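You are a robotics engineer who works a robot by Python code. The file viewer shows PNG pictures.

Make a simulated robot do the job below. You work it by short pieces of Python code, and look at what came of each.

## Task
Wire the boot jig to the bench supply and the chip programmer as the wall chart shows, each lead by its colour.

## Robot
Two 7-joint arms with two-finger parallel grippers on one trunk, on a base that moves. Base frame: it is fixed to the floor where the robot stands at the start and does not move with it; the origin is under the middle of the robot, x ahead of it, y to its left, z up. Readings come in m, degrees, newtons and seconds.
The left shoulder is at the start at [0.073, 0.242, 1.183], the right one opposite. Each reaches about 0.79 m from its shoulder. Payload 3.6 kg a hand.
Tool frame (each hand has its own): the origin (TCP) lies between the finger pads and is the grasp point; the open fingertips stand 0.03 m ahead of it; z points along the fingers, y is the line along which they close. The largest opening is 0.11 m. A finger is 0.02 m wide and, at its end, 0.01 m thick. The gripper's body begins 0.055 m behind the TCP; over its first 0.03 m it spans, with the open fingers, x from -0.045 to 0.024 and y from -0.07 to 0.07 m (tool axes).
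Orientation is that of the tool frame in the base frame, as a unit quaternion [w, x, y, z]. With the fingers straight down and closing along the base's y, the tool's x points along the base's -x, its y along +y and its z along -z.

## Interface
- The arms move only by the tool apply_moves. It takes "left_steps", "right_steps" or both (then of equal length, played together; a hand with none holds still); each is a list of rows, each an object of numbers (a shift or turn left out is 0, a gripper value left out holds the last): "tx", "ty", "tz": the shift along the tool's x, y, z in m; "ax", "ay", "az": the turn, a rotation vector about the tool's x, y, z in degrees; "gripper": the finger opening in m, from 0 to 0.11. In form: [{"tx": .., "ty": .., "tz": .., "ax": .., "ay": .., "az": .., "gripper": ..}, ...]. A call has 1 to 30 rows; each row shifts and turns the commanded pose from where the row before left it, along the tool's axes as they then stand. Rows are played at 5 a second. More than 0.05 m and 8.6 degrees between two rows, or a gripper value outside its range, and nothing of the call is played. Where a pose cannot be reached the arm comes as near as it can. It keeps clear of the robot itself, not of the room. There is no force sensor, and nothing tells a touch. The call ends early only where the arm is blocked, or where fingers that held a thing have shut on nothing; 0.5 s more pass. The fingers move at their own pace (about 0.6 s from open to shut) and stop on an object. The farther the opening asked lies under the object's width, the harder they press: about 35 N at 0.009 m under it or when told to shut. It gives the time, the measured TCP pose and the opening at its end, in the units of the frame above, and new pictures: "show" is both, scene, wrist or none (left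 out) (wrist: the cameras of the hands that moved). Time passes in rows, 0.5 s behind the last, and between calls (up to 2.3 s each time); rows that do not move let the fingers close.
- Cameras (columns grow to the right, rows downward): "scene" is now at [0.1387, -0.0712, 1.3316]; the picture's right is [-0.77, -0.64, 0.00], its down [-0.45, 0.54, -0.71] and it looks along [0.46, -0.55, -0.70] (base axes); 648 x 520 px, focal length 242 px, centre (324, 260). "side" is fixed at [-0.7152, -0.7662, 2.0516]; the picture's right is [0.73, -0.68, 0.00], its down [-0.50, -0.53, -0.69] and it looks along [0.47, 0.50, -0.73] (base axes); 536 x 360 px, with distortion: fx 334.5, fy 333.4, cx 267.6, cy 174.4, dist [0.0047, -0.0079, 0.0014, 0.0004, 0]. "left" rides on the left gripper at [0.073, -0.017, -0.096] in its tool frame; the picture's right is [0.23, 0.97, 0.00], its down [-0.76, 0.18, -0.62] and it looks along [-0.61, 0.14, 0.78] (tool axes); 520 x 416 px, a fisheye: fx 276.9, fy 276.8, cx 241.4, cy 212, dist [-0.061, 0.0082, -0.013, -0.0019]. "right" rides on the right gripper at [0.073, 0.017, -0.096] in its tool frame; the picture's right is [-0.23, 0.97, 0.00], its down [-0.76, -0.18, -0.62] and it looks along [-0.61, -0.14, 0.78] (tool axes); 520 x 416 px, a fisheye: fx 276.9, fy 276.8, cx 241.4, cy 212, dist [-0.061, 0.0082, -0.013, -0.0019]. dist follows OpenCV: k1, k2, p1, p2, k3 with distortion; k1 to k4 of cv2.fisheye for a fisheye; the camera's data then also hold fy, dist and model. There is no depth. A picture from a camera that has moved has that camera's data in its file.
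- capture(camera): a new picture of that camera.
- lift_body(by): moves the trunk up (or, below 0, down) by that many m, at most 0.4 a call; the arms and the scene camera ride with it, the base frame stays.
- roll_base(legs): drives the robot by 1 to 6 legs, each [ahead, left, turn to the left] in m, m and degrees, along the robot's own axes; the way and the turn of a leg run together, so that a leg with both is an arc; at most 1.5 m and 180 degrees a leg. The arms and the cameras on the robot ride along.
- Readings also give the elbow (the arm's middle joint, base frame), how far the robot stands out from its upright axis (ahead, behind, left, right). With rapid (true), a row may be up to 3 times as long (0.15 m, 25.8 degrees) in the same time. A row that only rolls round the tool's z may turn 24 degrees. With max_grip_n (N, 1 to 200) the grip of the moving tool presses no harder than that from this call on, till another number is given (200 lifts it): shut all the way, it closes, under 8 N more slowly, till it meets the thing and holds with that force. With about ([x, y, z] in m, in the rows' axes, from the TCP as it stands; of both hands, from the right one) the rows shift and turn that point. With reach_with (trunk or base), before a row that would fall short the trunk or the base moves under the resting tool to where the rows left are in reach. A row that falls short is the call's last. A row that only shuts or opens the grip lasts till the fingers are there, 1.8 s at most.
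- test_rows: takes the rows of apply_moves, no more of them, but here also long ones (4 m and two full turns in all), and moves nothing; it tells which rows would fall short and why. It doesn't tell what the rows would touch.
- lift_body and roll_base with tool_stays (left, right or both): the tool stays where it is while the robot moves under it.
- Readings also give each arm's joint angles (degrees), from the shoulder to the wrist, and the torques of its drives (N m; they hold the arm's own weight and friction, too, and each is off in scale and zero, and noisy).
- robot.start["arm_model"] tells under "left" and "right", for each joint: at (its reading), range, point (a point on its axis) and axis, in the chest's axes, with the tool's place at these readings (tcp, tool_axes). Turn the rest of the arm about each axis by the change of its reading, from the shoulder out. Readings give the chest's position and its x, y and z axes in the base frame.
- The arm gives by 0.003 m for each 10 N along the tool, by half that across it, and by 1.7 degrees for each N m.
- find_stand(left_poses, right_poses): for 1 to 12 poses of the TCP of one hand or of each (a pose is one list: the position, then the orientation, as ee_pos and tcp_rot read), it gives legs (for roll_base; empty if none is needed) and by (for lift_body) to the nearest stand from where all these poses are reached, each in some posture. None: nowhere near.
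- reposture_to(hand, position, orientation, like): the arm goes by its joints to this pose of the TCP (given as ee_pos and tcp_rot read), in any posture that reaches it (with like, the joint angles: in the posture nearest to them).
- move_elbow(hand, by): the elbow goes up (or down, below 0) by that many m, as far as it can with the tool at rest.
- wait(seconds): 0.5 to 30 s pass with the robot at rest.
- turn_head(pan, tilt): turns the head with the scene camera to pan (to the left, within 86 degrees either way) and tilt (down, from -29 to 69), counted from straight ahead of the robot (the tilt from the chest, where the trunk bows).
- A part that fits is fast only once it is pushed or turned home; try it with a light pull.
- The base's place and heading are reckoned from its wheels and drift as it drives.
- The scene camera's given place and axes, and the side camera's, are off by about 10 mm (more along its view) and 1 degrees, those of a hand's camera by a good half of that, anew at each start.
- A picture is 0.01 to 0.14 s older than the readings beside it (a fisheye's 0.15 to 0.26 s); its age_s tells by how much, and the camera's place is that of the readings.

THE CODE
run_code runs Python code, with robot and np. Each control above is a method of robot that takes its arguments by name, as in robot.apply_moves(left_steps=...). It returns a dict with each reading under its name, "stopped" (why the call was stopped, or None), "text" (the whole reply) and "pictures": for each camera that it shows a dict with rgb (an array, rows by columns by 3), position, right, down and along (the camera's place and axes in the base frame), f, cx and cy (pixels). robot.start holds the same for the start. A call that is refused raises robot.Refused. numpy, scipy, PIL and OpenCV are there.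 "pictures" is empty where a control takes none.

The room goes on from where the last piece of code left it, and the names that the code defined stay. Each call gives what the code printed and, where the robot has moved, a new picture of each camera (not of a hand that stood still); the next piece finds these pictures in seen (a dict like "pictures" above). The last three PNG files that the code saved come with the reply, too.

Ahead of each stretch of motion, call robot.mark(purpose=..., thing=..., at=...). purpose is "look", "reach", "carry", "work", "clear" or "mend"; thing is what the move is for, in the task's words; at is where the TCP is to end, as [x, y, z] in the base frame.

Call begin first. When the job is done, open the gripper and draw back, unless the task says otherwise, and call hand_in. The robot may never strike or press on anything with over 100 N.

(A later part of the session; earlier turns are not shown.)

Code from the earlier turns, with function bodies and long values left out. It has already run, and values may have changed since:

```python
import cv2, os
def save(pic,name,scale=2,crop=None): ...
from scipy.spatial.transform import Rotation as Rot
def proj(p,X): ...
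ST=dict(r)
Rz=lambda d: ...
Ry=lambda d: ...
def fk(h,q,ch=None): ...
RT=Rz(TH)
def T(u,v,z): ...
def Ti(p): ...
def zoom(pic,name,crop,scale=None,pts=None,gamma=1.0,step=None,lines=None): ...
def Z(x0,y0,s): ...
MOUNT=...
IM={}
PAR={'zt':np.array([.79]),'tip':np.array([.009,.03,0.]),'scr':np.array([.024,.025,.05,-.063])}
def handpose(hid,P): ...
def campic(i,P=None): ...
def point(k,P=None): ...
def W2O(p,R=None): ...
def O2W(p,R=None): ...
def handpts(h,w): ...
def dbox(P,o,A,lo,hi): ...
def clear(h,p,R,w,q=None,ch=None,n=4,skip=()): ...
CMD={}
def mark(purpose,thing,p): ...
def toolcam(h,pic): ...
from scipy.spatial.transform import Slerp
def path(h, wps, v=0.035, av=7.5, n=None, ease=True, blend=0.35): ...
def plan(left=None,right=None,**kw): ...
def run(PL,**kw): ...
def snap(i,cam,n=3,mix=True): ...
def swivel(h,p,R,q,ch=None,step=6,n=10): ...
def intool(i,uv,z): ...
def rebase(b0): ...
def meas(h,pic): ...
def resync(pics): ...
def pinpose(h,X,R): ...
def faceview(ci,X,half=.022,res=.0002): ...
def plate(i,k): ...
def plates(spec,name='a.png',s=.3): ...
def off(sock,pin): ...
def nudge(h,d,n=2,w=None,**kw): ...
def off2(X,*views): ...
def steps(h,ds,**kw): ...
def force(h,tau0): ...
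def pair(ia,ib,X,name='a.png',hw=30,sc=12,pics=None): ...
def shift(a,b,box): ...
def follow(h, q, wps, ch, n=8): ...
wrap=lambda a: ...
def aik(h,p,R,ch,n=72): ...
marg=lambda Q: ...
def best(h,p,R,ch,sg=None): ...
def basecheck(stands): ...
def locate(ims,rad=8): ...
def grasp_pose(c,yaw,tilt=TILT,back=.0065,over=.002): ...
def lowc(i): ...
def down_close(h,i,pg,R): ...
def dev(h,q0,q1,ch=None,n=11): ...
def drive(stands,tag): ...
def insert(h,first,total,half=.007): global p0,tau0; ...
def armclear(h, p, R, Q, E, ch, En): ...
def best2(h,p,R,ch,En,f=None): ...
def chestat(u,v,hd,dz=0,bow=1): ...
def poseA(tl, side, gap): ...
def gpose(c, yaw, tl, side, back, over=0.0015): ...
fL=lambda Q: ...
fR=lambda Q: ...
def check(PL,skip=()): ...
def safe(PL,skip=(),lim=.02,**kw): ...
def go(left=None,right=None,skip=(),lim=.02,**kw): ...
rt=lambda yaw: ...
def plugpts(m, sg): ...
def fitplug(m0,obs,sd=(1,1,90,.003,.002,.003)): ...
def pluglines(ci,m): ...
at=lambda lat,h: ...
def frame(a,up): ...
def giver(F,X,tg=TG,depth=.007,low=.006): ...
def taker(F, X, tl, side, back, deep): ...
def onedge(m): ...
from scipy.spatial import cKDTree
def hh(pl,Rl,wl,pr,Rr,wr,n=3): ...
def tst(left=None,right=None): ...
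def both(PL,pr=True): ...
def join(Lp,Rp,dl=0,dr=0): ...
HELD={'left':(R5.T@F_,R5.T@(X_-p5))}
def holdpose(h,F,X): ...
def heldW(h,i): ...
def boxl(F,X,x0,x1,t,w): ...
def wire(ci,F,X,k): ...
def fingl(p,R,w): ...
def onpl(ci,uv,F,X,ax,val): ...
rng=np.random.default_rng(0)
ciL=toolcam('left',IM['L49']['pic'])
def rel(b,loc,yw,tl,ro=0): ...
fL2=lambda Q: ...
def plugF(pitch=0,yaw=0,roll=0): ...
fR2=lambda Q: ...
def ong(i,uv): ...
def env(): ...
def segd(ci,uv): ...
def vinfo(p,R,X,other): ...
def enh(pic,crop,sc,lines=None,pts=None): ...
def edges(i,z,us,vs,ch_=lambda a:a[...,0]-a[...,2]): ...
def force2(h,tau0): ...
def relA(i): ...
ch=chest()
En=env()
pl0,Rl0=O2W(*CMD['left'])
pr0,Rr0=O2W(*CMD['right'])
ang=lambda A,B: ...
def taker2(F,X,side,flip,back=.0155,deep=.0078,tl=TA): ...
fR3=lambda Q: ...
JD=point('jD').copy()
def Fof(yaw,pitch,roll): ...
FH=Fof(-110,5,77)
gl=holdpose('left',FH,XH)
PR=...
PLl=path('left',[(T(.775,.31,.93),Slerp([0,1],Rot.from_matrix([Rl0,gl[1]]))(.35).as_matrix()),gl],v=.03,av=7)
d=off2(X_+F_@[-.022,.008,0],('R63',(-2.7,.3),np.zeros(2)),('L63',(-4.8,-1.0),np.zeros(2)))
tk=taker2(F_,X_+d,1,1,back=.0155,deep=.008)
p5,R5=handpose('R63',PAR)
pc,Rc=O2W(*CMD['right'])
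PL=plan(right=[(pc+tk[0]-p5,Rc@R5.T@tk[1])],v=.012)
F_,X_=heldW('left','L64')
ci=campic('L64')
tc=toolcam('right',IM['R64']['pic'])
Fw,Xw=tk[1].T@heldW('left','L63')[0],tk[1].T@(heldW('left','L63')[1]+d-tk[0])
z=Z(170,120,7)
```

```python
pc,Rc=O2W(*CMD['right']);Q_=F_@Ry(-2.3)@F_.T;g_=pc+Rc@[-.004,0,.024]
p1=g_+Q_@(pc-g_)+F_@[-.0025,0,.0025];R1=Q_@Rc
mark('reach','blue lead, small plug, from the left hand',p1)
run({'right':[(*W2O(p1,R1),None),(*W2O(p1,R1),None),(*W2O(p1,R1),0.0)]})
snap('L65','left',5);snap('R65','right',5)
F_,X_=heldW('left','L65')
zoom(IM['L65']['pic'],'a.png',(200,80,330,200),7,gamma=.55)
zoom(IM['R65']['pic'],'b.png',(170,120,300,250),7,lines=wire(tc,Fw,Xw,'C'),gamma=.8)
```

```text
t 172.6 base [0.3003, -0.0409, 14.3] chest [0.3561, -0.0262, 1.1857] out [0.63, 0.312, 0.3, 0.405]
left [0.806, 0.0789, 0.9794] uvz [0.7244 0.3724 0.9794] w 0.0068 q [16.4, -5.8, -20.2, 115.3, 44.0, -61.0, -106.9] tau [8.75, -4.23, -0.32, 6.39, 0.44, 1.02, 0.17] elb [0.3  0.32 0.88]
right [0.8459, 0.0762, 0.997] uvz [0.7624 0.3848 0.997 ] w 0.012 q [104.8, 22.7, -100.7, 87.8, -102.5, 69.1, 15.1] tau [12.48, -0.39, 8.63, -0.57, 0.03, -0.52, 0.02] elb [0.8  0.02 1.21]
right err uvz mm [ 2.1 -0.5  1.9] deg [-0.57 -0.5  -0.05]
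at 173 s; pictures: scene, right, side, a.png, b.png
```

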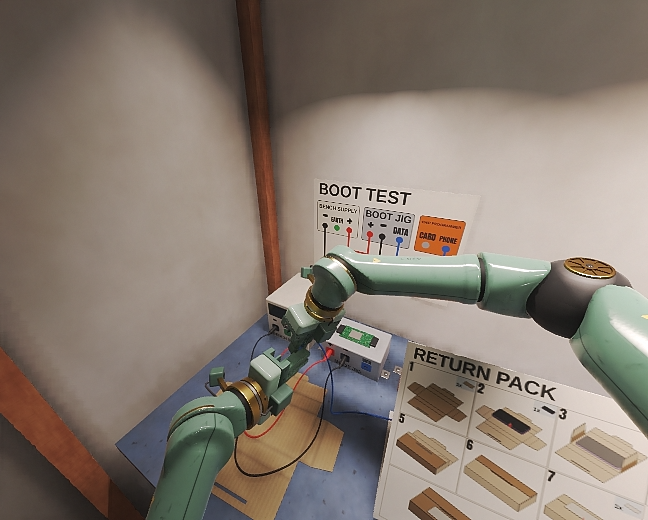

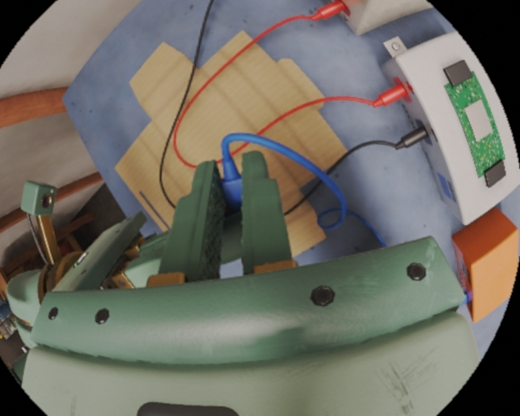

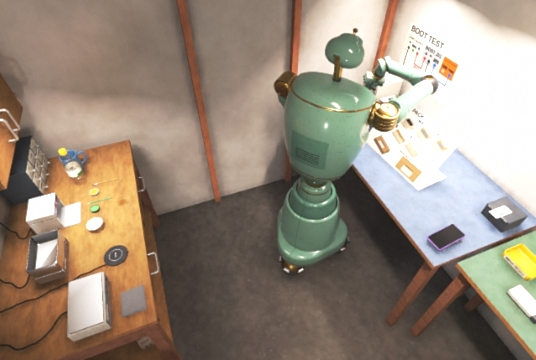

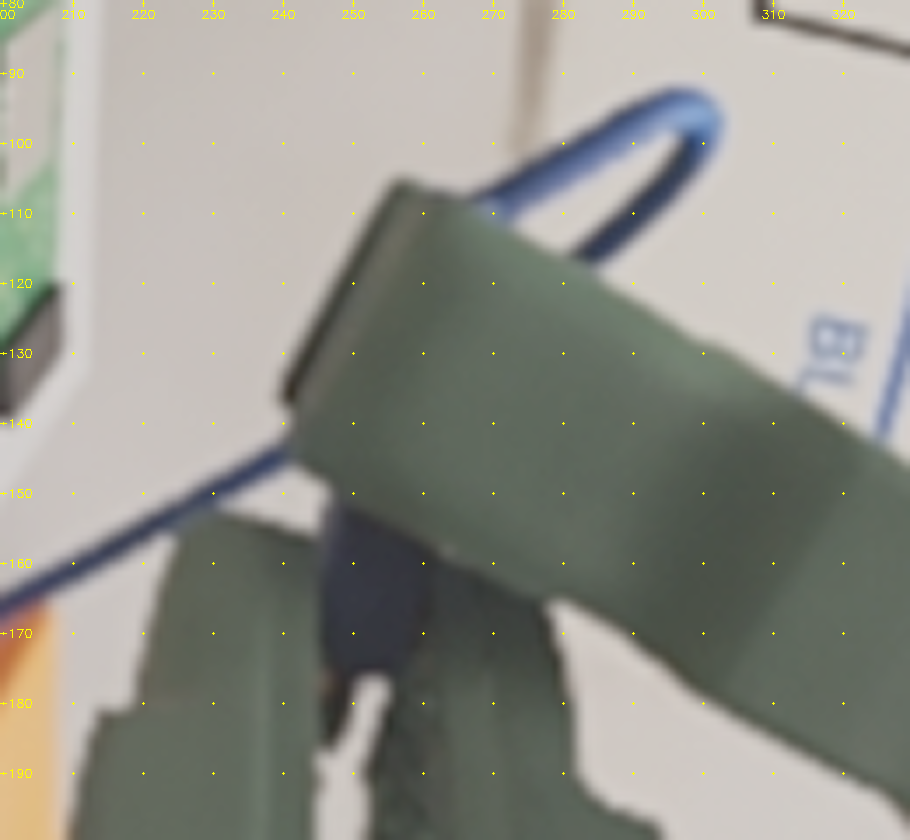

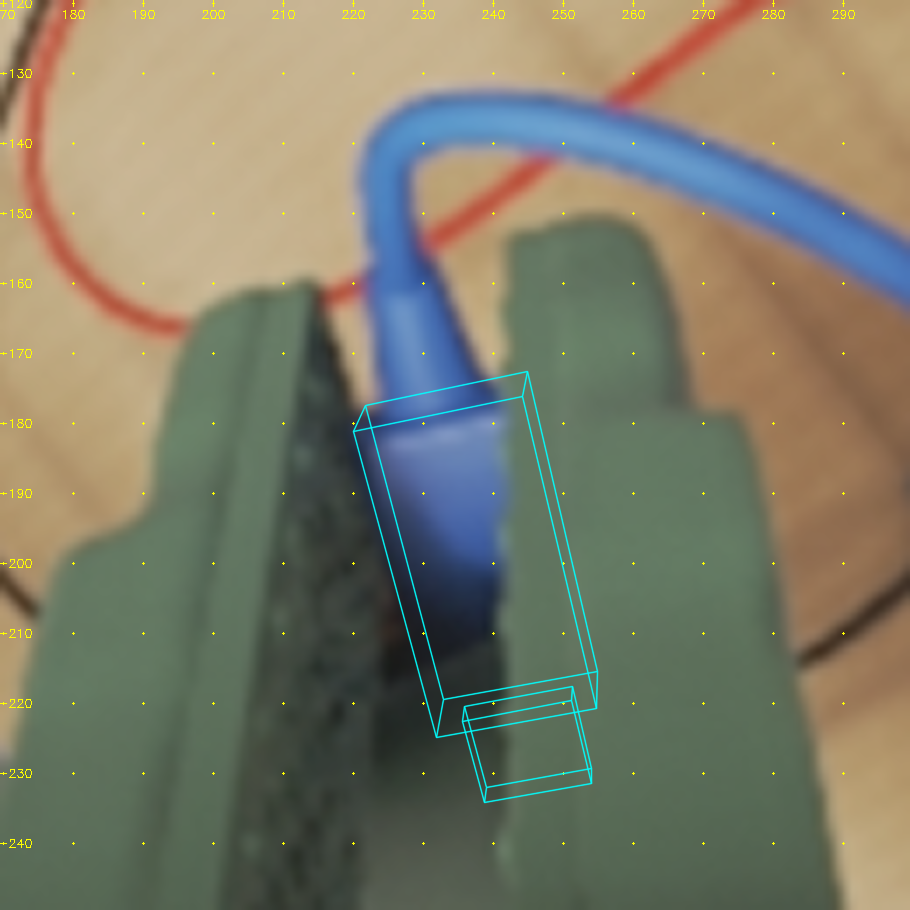

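```python
HELD['right']=(Fw.copy(),Xw.copy());print(Fw,Xw)
pl0,Rl0=O2W(*CMD['left']);b=Ti(-.012*Rl0[:,2]+.001*F_[:,0])
mark('clear','blue lead, small plug',pl0+2.5*T(*b))
steps('left',[(0,0,0,.026),tuple(b*.5),tuple(b),tuple(b)])
snap('L66','left',8);snap('R66','right',8)
F_,X_=heldW('right','R66')
zoom(IM['L66']['pic'],'a.png',(215,80,315,175),10,gamma=.6,lines=wire(campic('L66'),F_,X_,'C')+[proj(campic('L66'),l) for l in fingl(*handpose('R66',PAR),ST['right_width'])])
save(np.hstack([zoom(IM['L66']['pic'],None,(220,85,290,170),10,gamma=.6),zoom(IM['R66']['pic'],None,(200,160,270,245),10,gamma=.6)]),'c.png',1)
zoom(IM['L49']['pic'],'b.png',(215,80,315,175),10,gamma=.6,lines=[proj(campic('L49'),l) for l in fingl(*handpose('R49',PAR),.016)])
```

```text
[[-0.9659  0.2588  0.    ]
 [-0.      0.     -1.    ]
 [-0.2588 -0.9659 -0.    ]] [-0.0229  0.      0.0183]
t 174.2 base [0.3003, -0.0409, 14.3] chest [0.3562, -0.0263, 1.1857] out [0.629, 0.312, 0.298, 0.405]
left [0.7782, 0.0891, 0.9843] uvz [0.6949 0.3714 0.9843] w 0.0257 q [13.0, -3.1, -19.9, 121.9, 45.3, -63.6, -104.4] tau [8.19, -3.95, -0.17, 6.04, 0.45, 0.97, 0.17] elb [0.28 0.32 0.87]
right [0.8449, 0.0747, 0.996] uvz [0.7621 0.3831 0.996 ] w 0.012 q [104.7, 22.8, -100.7, 87.9, -102.5, 69.0, 15.2] tau [13.43, -0.53, 8.81, -1.46, -0.06, -0.52, -0.02] elb [0.8  0.02 1.21]
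left err uvz mm [-2.2 -1.7 -2.2] deg [ 0.36 -0.14 -0.03]
at 174 s; pictures: scene, left, side, a.png, c.png, b.png
```

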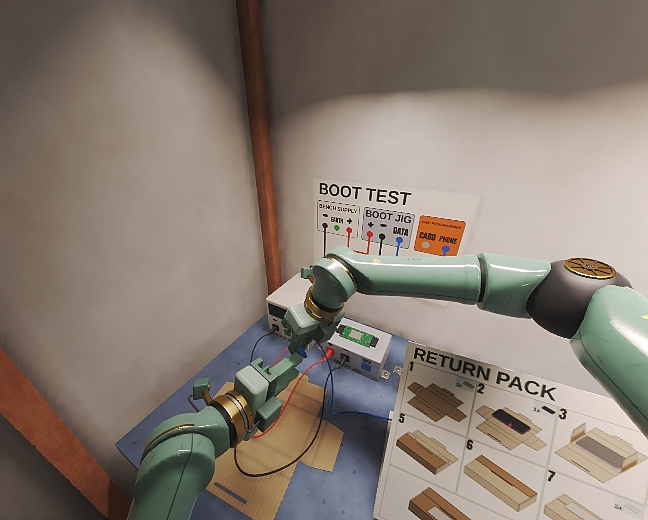

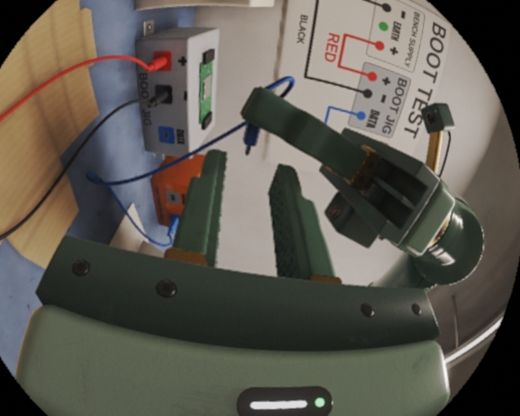

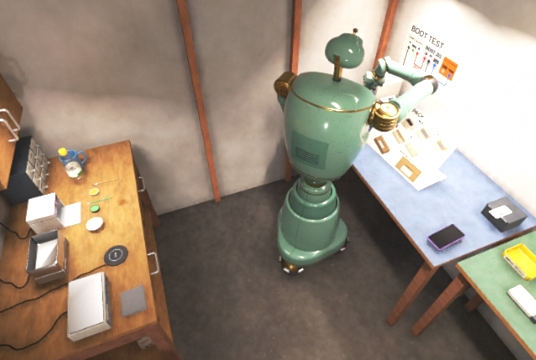

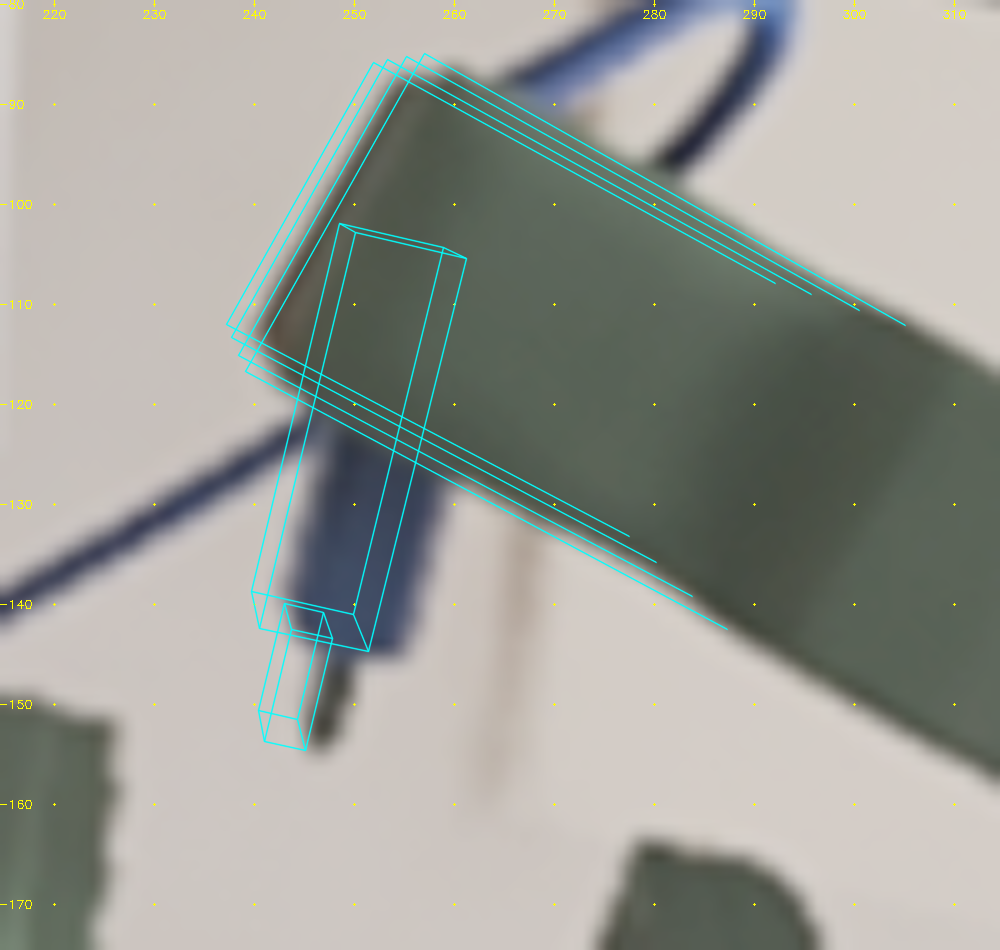

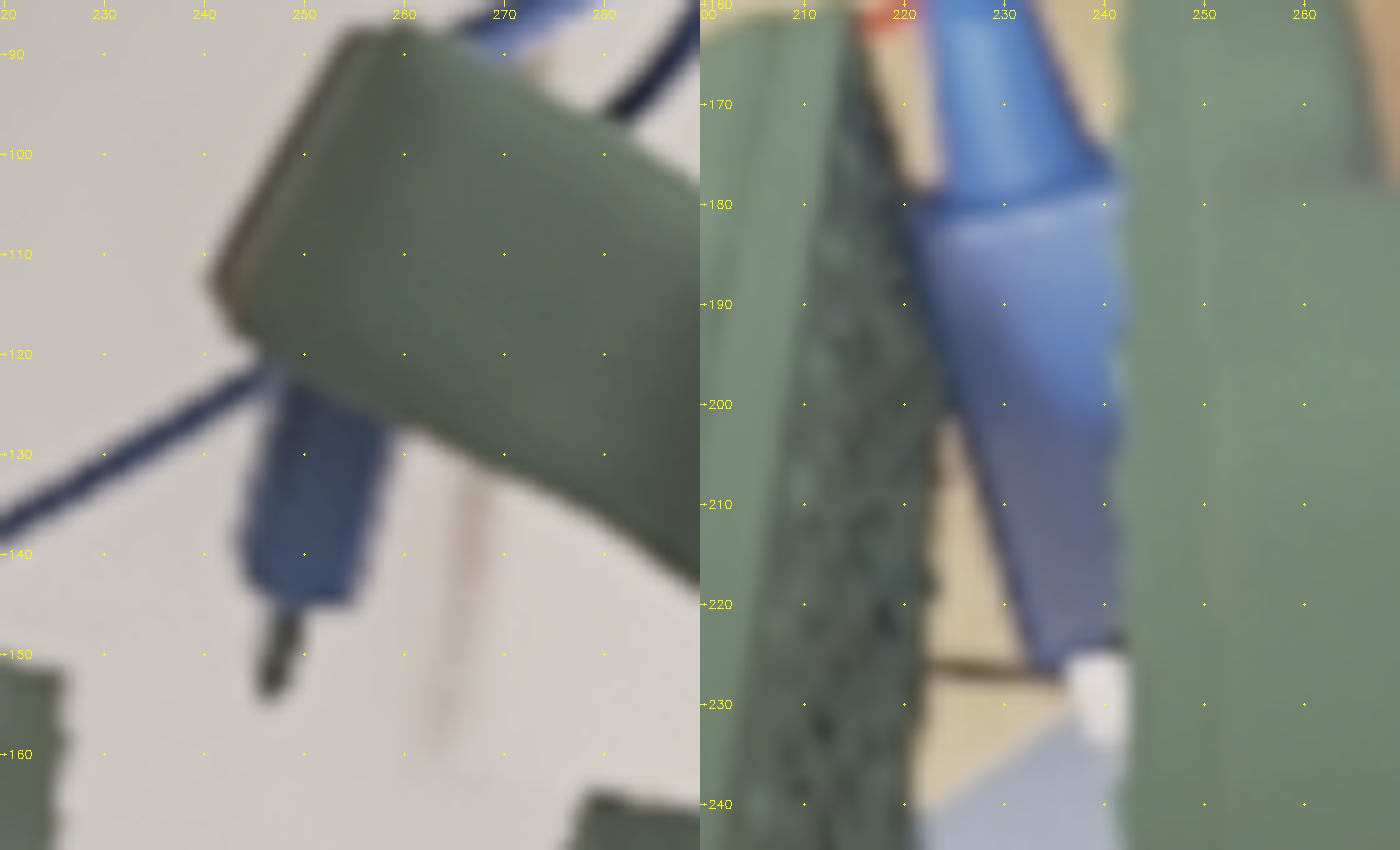

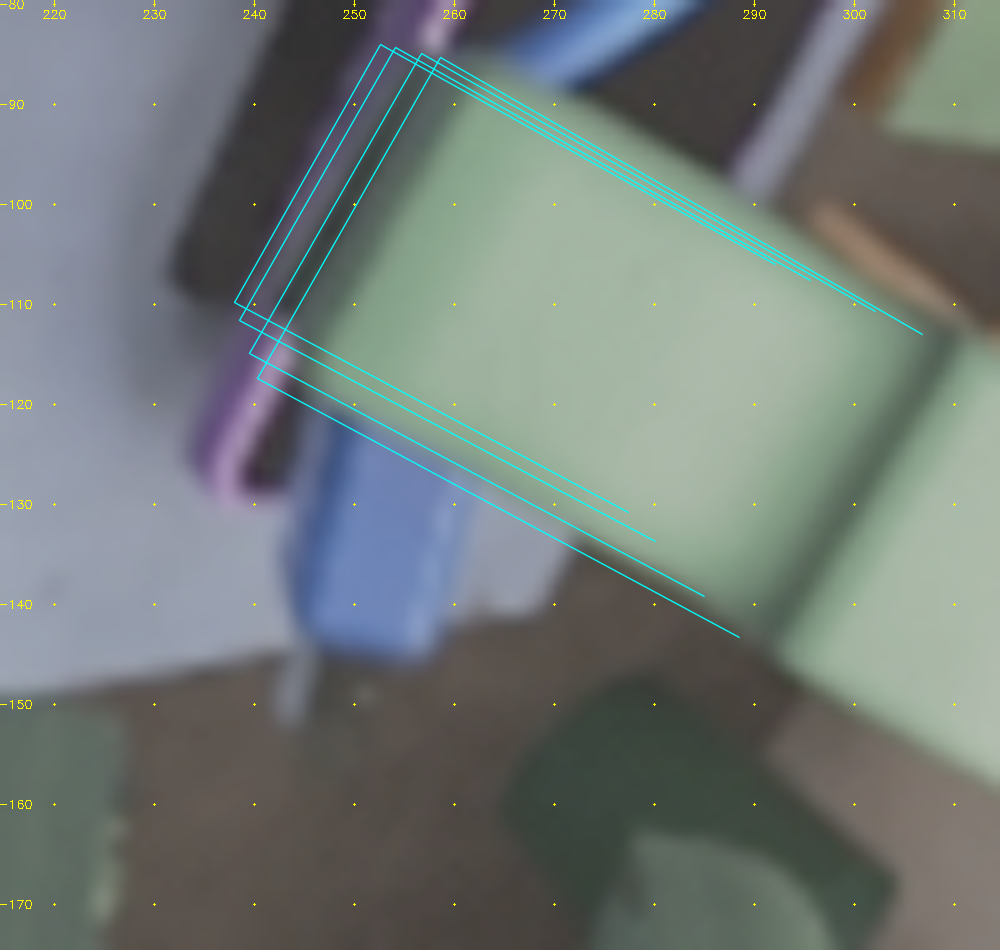

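```python
HELD['right']=(Fw.copy(),Xw+Fw@[.0004,.0007,0])
pI,RI=holdpose('right',plugF(),JD+T(-.013,0,0));pl0,Rl0=O2W(*CMD['left']);res=[]
HP=np.vstack(list(handpts('left',.026).values()));RH=cKDTree(np.vstack(list(handpts('right',.012).values()))@RI.T+pI)
for k in range(30000):
    az,el,ds=rng.uniform(-68,-38),rng.uniform(15,42),rng.uniform(.15,.25)
    cam=JD-ds*T(np.cos(np.radians(az))*np.cos(np.radians(el)),np.sin(np.radians(az))*np.cos(np.radians(el)),-np.sin(np.radians(el)))
    R=Rot.from_rotvec(rng.normal(0,.6,3)).as_matrix()@Rl0;p=cam-R@MOUNT['left'][0];uv=proj(ciL,(JD-p)@R)[0]
    if not(np.hypot(uv[0]-241,uv[1]-212)<200 and 40<uv[1]<(120 if 170<uv[0]<340 else 200)):continue
    P=HP@R.T+p
    if dbox(P,np.zeros(3),RT,[.76,.24,.7],[.87,.37,.875]).min()<.015 or P[:,2].min()<.86:continue
    dr=RH.query(P)[0].min()
    if dr<.03:continue
    b_=best2('left',p,R,ch,En,lambda Q:fL(Q)&(Q[:,6]<30)&(Q[:,0]<65))
    if b_[0]<18:continue
    cl=clear('left',p,R,.026,n=1)[0]
    if cl[0]<.028:continue
    res.append((round(ds+ang(R,Rl0)*.0004,3),round(ds,3),round(az),round(el),round(ang(R,Rl0)),Ti(p).round(3).tolist(),Ti(R[:,2]).round(2).tolist(),uv.round().tolist(),b_[1],b_[3].tolist(),cl,round(dr,3),p,R))
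res.sort(key=lambda r:r[0]);print(len(res))
for r in res[:18]:print(r[:-2])
```

```text
5
(np.float64(0.254), 0.242, -61, 23, 31, [0.875, 0.386, 0.935], [0.89, -0.22, -0.4], [109.0, 187.0], 27, [58.0, 4.0, -54.0, 68.0, 56.0, -37.0, -65.0], (0.028, 'finger', 'jig'), np.float64(0.03))
(np.float64(0.265), 0.241, -63, 16, 60, [0.873, 0.399, 0.936], [0.81, -0.49, -0.33], [112.0, 104.0], 28, [63.0, 5.0, -54.0, 53.0, 109.0, -43.0, -85.0], (0.028, 'finger', 'supply'), np.float64(0.031))
(np.float64(0.267), 0.249, -46, 17, 45, [0.836, 0.4, 0.942], [0.97, 0.05, -0.23], [66.0, 173.0], 29, [64.0, 16.0, -79.0, 85.0, -3.0, -39.0, 28.0], (0.04, 'finger', 'supply'), np.float64(0.035))
(np.float64(0.271), 0.248, -59, 20, 58, [0.871, 0.407, 0.954], [0.89, -0.3, -0.35], [78.0, 107.0], 28, [59.0, 6.0, -49.0, 67.0, 74.0, -38.0, -55.0], (0.031, 'finger', 'supply'), np.float64(0.037))
(np.float64(0.272), 0.233, -49, 38, 97, [0.8, 0.37, 1.092], [0.6, -0.66, 0.46], [229.0, 111.0], 18, [48.0, -3.0, -23.0, 67.0, 146.0, -68.0, -92.0], (0.099, 'cam', 'knob'), np.float64(0.072))
at 174 s; pictures: none, as the robot has not moved
```

```python
res=[]
for k in range(20000):
    az,el,ds=rng.uniform(-65,-45),rng.uniform(15,30),rng.uniform(.24,.29)
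    cam=JD-ds*T(np.cos(np.radians(az))*np.cos(np.radians(el)),np.sin(np.radians(az))*np.cos(np.radians(el)),-np.sin(np.radians(el)))
    R=Rot.from_rotvec(rng.normal(0,.25,3)).as_matrix()@Rl0;p=cam-R@MOUNT['left'][0];uv=proj(ciL,(JD-p)@R)[0]
    if not(np.hypot(uv[0]-241,uv[1]-212)<200 and 40<uv[1]<(120 if 160<uv[0]<340 else 205)):continue
    P=HP@R.T+p
    if dbox(P,np.zeros(3),RT,[.76,.24,.7],[.87,.37,.875]).min()<.025 or P[:,2].min()<.87:continue
    dr=RH.query(P)[0].min()
    if dr<.04:continue
    b_=best2('left',p,R,ch,En,lambda Q:fL(Q)&(Q[:,6]<30)&(Q[:,0]<50))
    if b_[0]<15:continue
    cl=clear('left',p,R,.026,n=1)[0]
    if cl[0]<.04:continue
    res.append((round(ds+ang(R,Rl0)*.0004,3),round(ds,3),round(az),round(el),round(ang(R,Rl0)),Ti(p).round(3).tolist(),Ti(R[:,2]).round(2).tolist(),uv.round().tolist(),b_[1],b_[3].tolist(),cl,round(dr,3),p,R))
res.sort(key=lambda r:r[0]);print(len(res))
for r in res[:10]:print(r[:-2])
VW=res[0][-2:];pr0,Rr0=O2W(*CMD['right'])
sl=Slerp([0,1],Rot.from_matrix([Rr0,RI]));print(Ti(Rot.from_matrix(RI@Rr0.T).as_rotvec())*57.3)
PR=path('right',[(T(.825,.33,.985),sl(.6).as_matrix()),(T(.852,.29,.91),RI)],v=.03,av=8)
PLl=path('left',[(VW[0]+T(-.04,.02,.005),VW[1])],v=.02)
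PL=join(PLl,PR,len(PR)-len(PLl));check(PL);both(PL)
```

```text
422
(np.float64(0.26), 0.247, -59, 20, 33, [0.863, 0.399, 0.957], [0.98, -0.17, -0.11], [55.0, 180.0], 19, [41.0, -4.0, -30.0, 74.0, 59.0, -29.0, -95.0], (0.048, 'finger', 'supply'), np.float64(0.04))
(np.float64(0.266), 0.253, -65, 15, 33, [0.855, 0.403, 0.95], [0.93, -0.37, 0.04], [71.0, 174.0], 23, [46.0, 0.0, -33.0, 62.0, 116.0, -35.0, -148.0], (0.05, 'finger', 'supply'), np.float64(0.042))
(np.float64(0.272), 0.264, -64, 25, 20, [0.865, 0.396, 0.959], [0.93, -0.3, -0.21], [94.0, 192.0], 24, [49.0, 1.0, -37.0, 71.0, 72.0, -37.0, -107.0], (0.053, 'finger', 'supply'), np.float64(0.041))
(np.float64(0.272), 0.264, -58, 25, 21, [0.856, 0.397, 0.969], [0.98, -0.15, -0.15], [71.0, 197.0], 22, [43.0, -1.0, -34.0, 79.0, 48.0, -32.0, -89.0], (0.053, 'finger', 'supply'), np.float64(0.041))
(np.float64(0.272), 0.258, -55, 18, 35, [0.836, 0.401, 0.966], [0.98, -0.18, 0.03], [50.0, 161.0], 17, [34.0, -6.0, -22.0, 79.0, 75.0, -31.0, -117.0], (0.059, 'finger', 'supply'), np.float64(0.044))
(np.float64(0.273), 0.265, -61, 23, 20, [0.856, 0.397, 0.953], [0.94, -0.26, -0.23], [103.0, 190.0], 25, [47.0, 2.0, -37.0, 75.0, 63.0, -37.0, -98.0], (0.052, 'finger', 'jig'), np.float64(0.042))
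(np.float64(0.273), 0.263, -64, 26, 24, [0.873, 0.4, 0.975], [0.95, -0.24, -0.18], [62.0, 189.0], 23, [49.0, 0.0, -37.0, 71.0, 64.0, -33.0, -96.0], (0.052, 'finger', 'supply'), np.float64(0.044))
(np.float64(0.274), 0.264, -64, 24, 26, [0.876, 0.408, 0.958], [0.94, -0.2, -0.29], [79.0, 199.0], 20, [49.0, -3.0, -33.0, 70.0, 57.0, -41.0, -88.0], (0.04, 'finger', 'supply'), np.float64(0.052))
(np.float64(0.275), 0.265, -56, 21, 27, [0.845, 0.396, 0.943], [0.93, -0.21, -0.32], [116.0, 179.0], 28, [47.0, 5.0, -42.0, 79.0, 53.0, -40.0, -75.0], (0.047, 'finger', 'jig'), np.float64(0.041))
(np.float64(0.275), 0.269, -61, 24, 16, [0.851, 0.397, 0.954], [0.94, -0.28, -0.17], [108.0, 197.0], 24, [44.0, 1.0, -33.0, 75.0, 70.0, -36.0, -114.0], (0.055, 'finger', 'supply'), np.float64(0.044))
[  4.4358 -16.2853 111.0934]
left 16 rows; q [  32.  -12.  -12.   84.   61.  -48. -103.] err 0 [((0.053, 15), ('finger', 'supply')), ((0.061, 15), ('finger', 'knob')), ((0.077, 15), ('finger', 'jig')), ((0.092, 14), ('fore', 'table')), ((0.093, 15), ('finger', 'redJ')), ((0.094, 15), ('cam', 'table'))]
right 16 rows; q [  99.   21. -111.   61.  -91.   91. -137.] err 0 [((0.039, 15), ('fore', 'card')), ((0.04, 15), ('finger', 'jig')), ((0.041, 15), ('finger', 'blkJ')), ((0.049, 15), ('upper', 'card')), ((0.061, 7), ('body', 'card')), ((0.077, 14), ('finger', 'redJ'))]
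hand-hand [((0.0099, 0), ('finger', 'finger')), ((0.0361, 0), ('finger', 'body')), ((0.0501, 0), ('body', 'body')), ((0.057, 13), ('body', 'cam')), ((0.0593, 12), ('finger', 'cam'))]
at 174 s; pictures: none, as the robot has not moved
```

```python
VW=res[9][-2:]
PR=path('right',[(T(.825,.335,.985),sl(.58).as_matrix()),(T(.852,.292,.915),RI)],v=.03,av=8)
PL={'right':PR};assert both(PL)>.008
mark('carry','blue lead, small plug, to the jig DATA socket',pI)
safe(PL)
snap('L67','left',5);snap('R67','right',8);snap('P67','scene')
save(IM['R67']['pic'],'a.png',2);save(IM['L67']['pic'],'b.png',2)
```

```text
hand-hand [((0.01, 0), ('finger', 'finger')), ((0.036, 0), ('finger', 'body')), ((0.0502, 0), ('body', 'body')), ((0.0689, 15), ('finger', 'cam')), ((0.0931, 0), ('body', 'finger'))]
right 16 rows; q [ 100.   21. -111.   61.  -91.   92. -137.] err 0 [((0.042, 15), ('finger', 'jig')), ((0.042, 15), ('fore', 'card')), ((0.044, 15), ('finger', 'blkJ')), ((0.051, 15), ('upper', 'card')), ((0.064, 7), ('body', 'card')), ((0.077, 15), ('finger', 'redJ'))]
t 177.9 base [0.3003, -0.0409, 14.3] chest [0.356, -0.0261, 1.1857] out [0.661, 0.312, 0.298, 0.402]
left [0.7777, 0.0891, 0.9838] uvz [0.6944 0.3712 0.9838] w 0.0257 q [12.9, -3.1, -19.9, 121.9, 45.3, -63.5, -104.5] tau [7.49, -3.52, -0.26, 6.66, 0.34, 0.9, 0.22] elb [0.28 0.32 0.87]
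right [0.895, -0.0441, 0.9168] uvz [0.8531 0.2918 0.9168] w 0.0119 q [100.0, 20.6, -111.0, 60.4, -91.9, 93.4, -137.3] tau [14.8, -0.02, 6.67, -2.17, 0.12, 0.06, 0.01] elb [0.8  0.04 1.18]
right err uvz mm [ 1.1 -0.2  1.8] deg [ 0.68 -0.03  0.12]
at 178 s; pictures: scene, right, side, a.png, b.png
```

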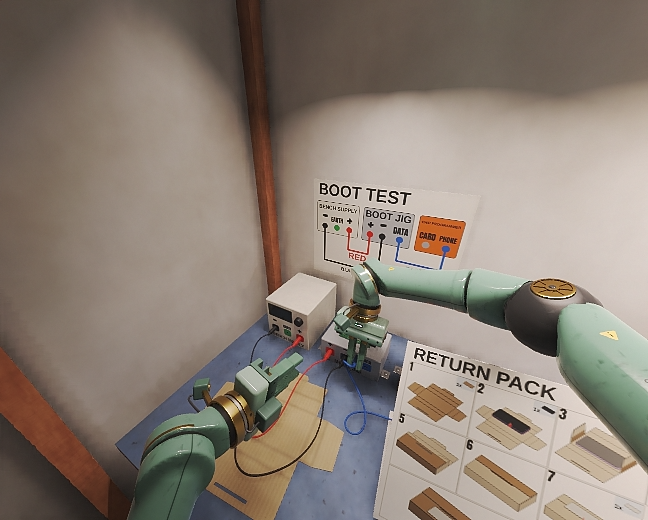

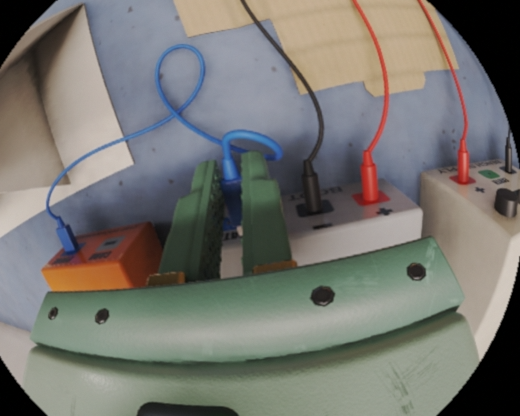

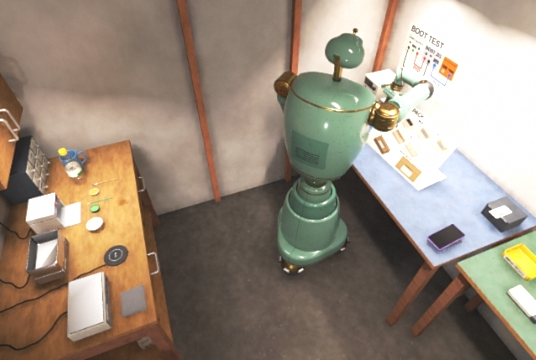

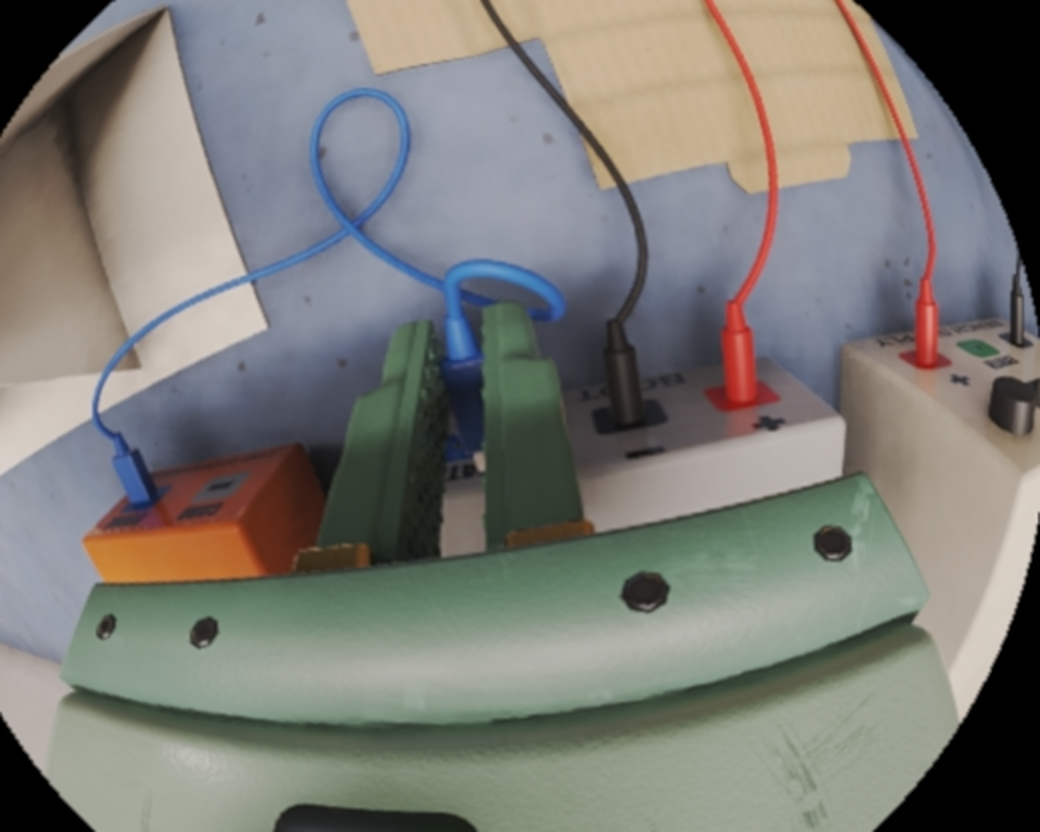

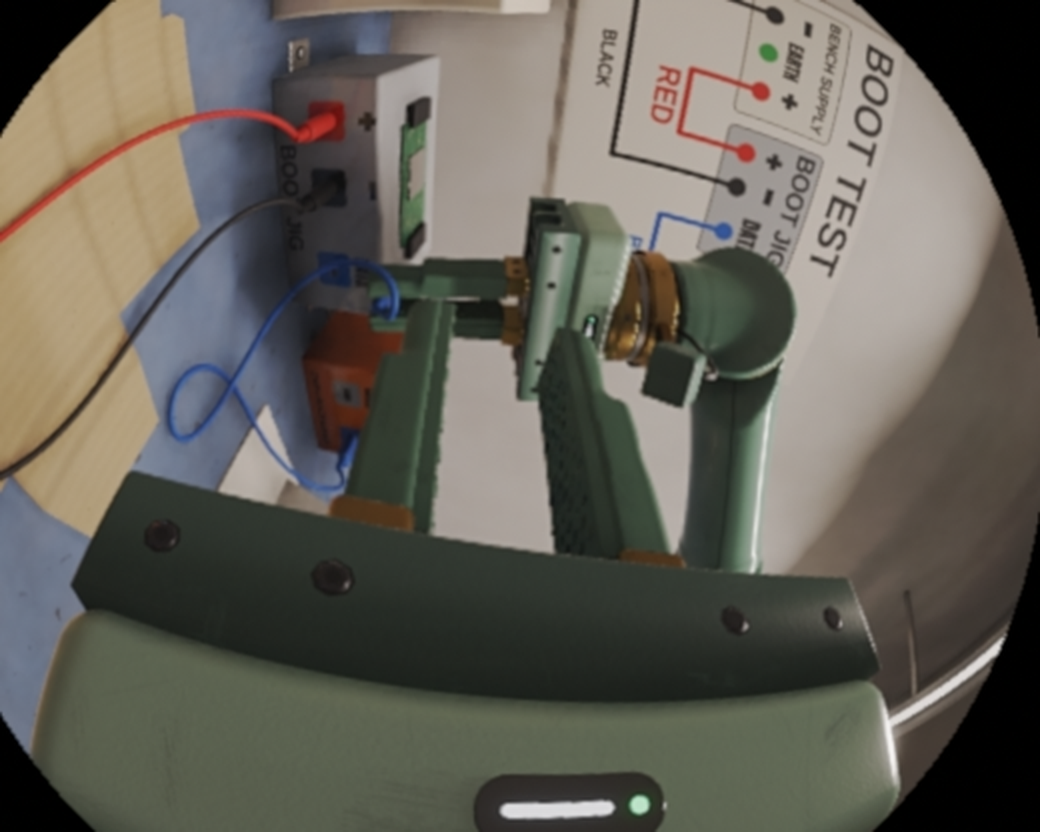

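```python
def fv(i,c,hv=.1,hz=.045,res=.0002,g=.7):
    V,Zz=np.meshgrid(np.arange(hv,-hv-1e-9,-res),np.arange(hz,-hz-1e-9,-res));ci=campic(i)
    uv=proj(ci,c+np.c_[np.zeros(V.size),V.ravel(),Zz.ravel()]@RT.T).astype(np.float32).reshape(*V.shape,2)
    im=(255*(cv2.remap(ci['rgb'],uv[...,0],uv[...,1],cv2.INTER_CUBIC)/255.)**g).astype(np.uint8)
    for n in('jP','jM','jD'):
        for dz in(0,.021):x=Ti(point(n)-c);cv2.drawMarker(im,(int(round((hv-x[1])/res)),int(round((hz-x[2]-dz)/res))),(255,255,0),cv2.MARKER_CROSS,9,1)
    return im
cj=T(.8945,.326,.8385)
save(np.vstack([fv(i,cj) for i in('L62','L67','R67')]),'a.png',1)
PR=path('right',[(pI+T(-.004,.002,.012),RI),(pI,RI)],v=.012)
PLl=path('left',[(T(.78,.40,.97),Slerp([0,1],Rot.from_matrix([Rl0,VW[1]]))(.5).as_matrix()),VW],v=.025)
PL=join(PLl,PR);check(PL);both(PL)
q_=follow('right',ST['right_joint angles'],[(pI+T(.016,0,0),RI)],ch)[0];pts=np.array([O2W(x) for x in fk('right',q_)[2]])
print(q_.round(),Ti(pts[3]),dbox(np.linspace(pts[5],pts[3],11),*En['card']).round(3),dbox(np.linspace(pts[3],pts[1],6),*En['card']).round(3))
ci=campic('P67');pts=[O2W(x) for x in fk('right',ST['right_joint angles'])[2]];Ew,Ww=pts[3],pts[5]
print([segd(ci,x) for x in[(385,293),(420,299),(466,309),(500,320),(530,331),(550,333)]])
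```

```text
left 8 rows; q [  39.   -9.  -19.   75.   67.  -47. -121.] err 0 [((0.055, 7), ('finger', 'supply')), ((0.056, 7), ('finger', 'jig')), ((0.067, 7), ('finger', 'knob')), ((0.081, 7), ('finger', 'redJ')), ((0.085, 7), ('body', 'knob')), ((0.088, 7), ('cam', 'knob'))]
right 8 rows; q [  94.   21. -111.   57.  -92.   88. -139.] err 0 [((0.009, 5), ('fore', 'card')), ((0.017, 5), ('finger', 'jig')), ((0.019, 5), ('upper', 'card')), ((0.031, 5), ('body', 'jig')), ((0.031, 5), ('finger', 'table')), ((0.033, 2), ('finger', 'blkJ'))]
hand-hand [((0.0436, 7), ('finger', 'body')), ((0.0508, 7), ('body', 'cam')), ((0.0512, 2), ('finger', 'cam')), ((0.0634, 7), ('finger', 'wrist')), ((0.0708, 7), ('finger', 'fore'))]
[  93.   20. -111.   51.  -91.   90. -144.] [0.7951 0.0383 1.1439] [0.157 0.133 0.111 0.092 0.079 0.068 0.061 0.06  0.062 0.07  0.082] [0.082 0.116 0.166 0.221 0.277 0.333]
[(np.float64(0.16), np.float64(0.025)), (np.float64(0.42), np.float64(0.02)), (np.float64(0.68), np.float64(0.018)), (np.float64(0.82), np.float64(0.021)), (np.float64(0.94), np.float64(0.026)), (np.float64(1.01), np.float64(0.022))]
at 178 s; pictures: a.png
```

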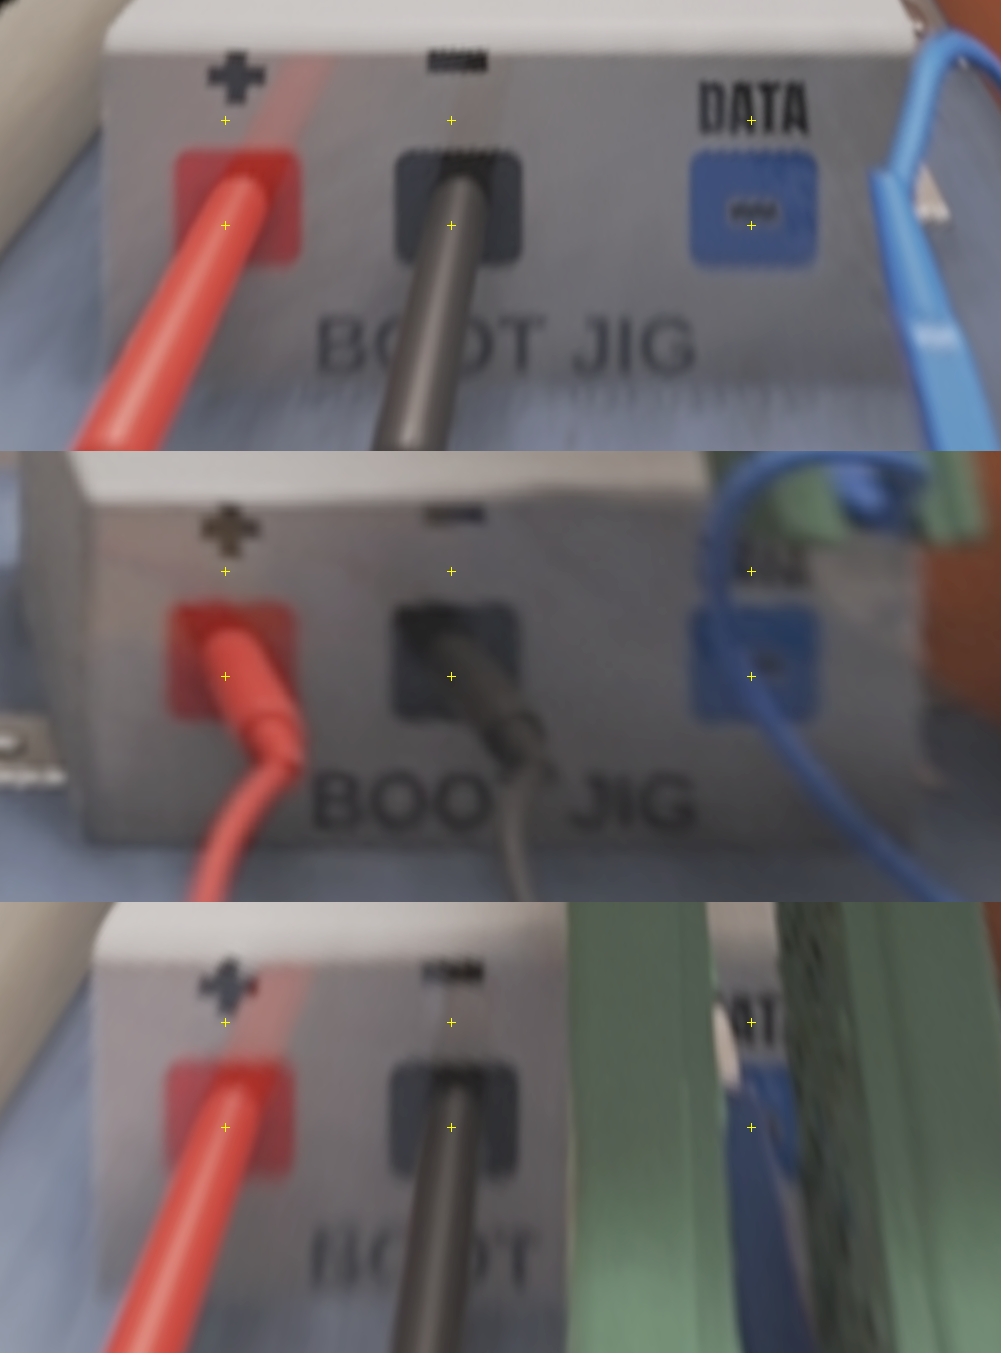

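```python
o=handpose('R67',PAR)[0]-O2W(CMD['right'][0]);print(Ti(o));p1=pI+T(0,-.0004,0)-.7*o
PR=path('right',[(p1+T(-.004,.002,.012),RI),(p1,RI)],v=.012)
PL=join(PLl,PR);assert both(PL)>.035
mark('carry','blue lead, small plug, to the jig DATA socket',p1)
safe(PL,lim=.005)
snap('L68','left',16);snap('R68','right',10)
F_,X_=heldW('right','R68');c_=proj(campic('L68'),JD)[0].astype(int);print(c_,Ti(X_),Ti(JD),np.degrees(Ti(Rot.from_matrix(F_@plugF().T).as_rotvec())))
cr=(c_[0]-22,c_[1]-18,c_[0]+22,c_[1]+30)
save(np.hstack([enh(IM['L68']['pic'],cr,18),enh(IM['L68']['pic'],cr,18,lines=wire(campic('L68'),F_,X_,'C'),pts=proj(campic('L68'),JD))]),'a.png',1)
save(np.vstack([fv(i,cj) for i in('L62','R68')]),'b.png',1)
zoom(IM['R68']['pic'],'c.png',(205,205,275,280),12,gamma=.6,lines=wire(campic('R68'),F_,X_,'C'),pts=proj(campic('R68'),JD))
```

```text
[ 0.001  -0.0003  0.0008]
hand-hand [((0.0438, 7), ('finger', 'body')), ((0.051, 7), ('body', 'cam')), ((0.0511, 2), ('finger', 'cam')), ((0.0635, 7), ('finger', 'wrist')), ((0.0704, 7), ('finger', 'fore'))]
left 8 rows; q [  39.   -9.  -19.   75.   67.  -47. -121.] err 0 [((0.055, 7), ('finger', 'supply')), ((0.056, 7), ('finger', 'jig')), ((0.067, 7), ('finger', 'knob')), ((0.081, 7), ('finger', 'redJ')), ((0.085, 7), ('body', 'knob')), ((0.088, 7), ('cam', 'knob'))]
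right 8 rows; q [  94.   22. -111.   57.  -92.   88. -139.] err 0 [((0.009, 5), ('fore', 'card')), ((0.017, 5), ('finger', 'jig')), ((0.019, 5), ('upper', 'card')), ((0.03, 5), ('body', 'jig')), ((0.031, 5), ('finger', 'table')), ((0.033, 2), ('finger', 'blkJ'))]
t 180.0 base [0.3003, -0.0409, 14.3] chest [0.356, -0.0263, 1.1865] out [0.661, 0.312, 0.303, 0.405]
left [0.9315, 0.0543, 0.9487] uvz [0.85   0.3967 0.9487] w 0.0257 q [38.7, -8.9, -18.7, 74.7, 66.4, -47.5, -120.9] tau [14.35, -5.36, 0.6, 7.57, 0.46, 0.69, 0.18] elb [0.4  0.37 0.93]
right [0.8992, -0.0647, 0.8613] uvz [0.8648 0.2743 0.8613] w 0.0119 q [93.7, 21.2, -111.4, 56.6, -92.3, 88.5, -139.5] tau [14.13, -0.75, 6.26, -2.23, 0.17, 0.23, -0.03] elb [0.8  0.03 1.15]
left err uvz mm [-1.1  0.1 -5.6] deg [ 0.29  0.28 -0.39]
right err uvz mm [ 1.8 -1.3  0.5] deg [ 0.68 -0.03  0.12]
[111 197] [0.8815 0.2743 0.8378] [0.8945 0.2758 0.8385] [-0.4968 -0.0385  0.0226]
at 180 s; pictures: scene, right, left, side, a.png, b.png, c.png
```

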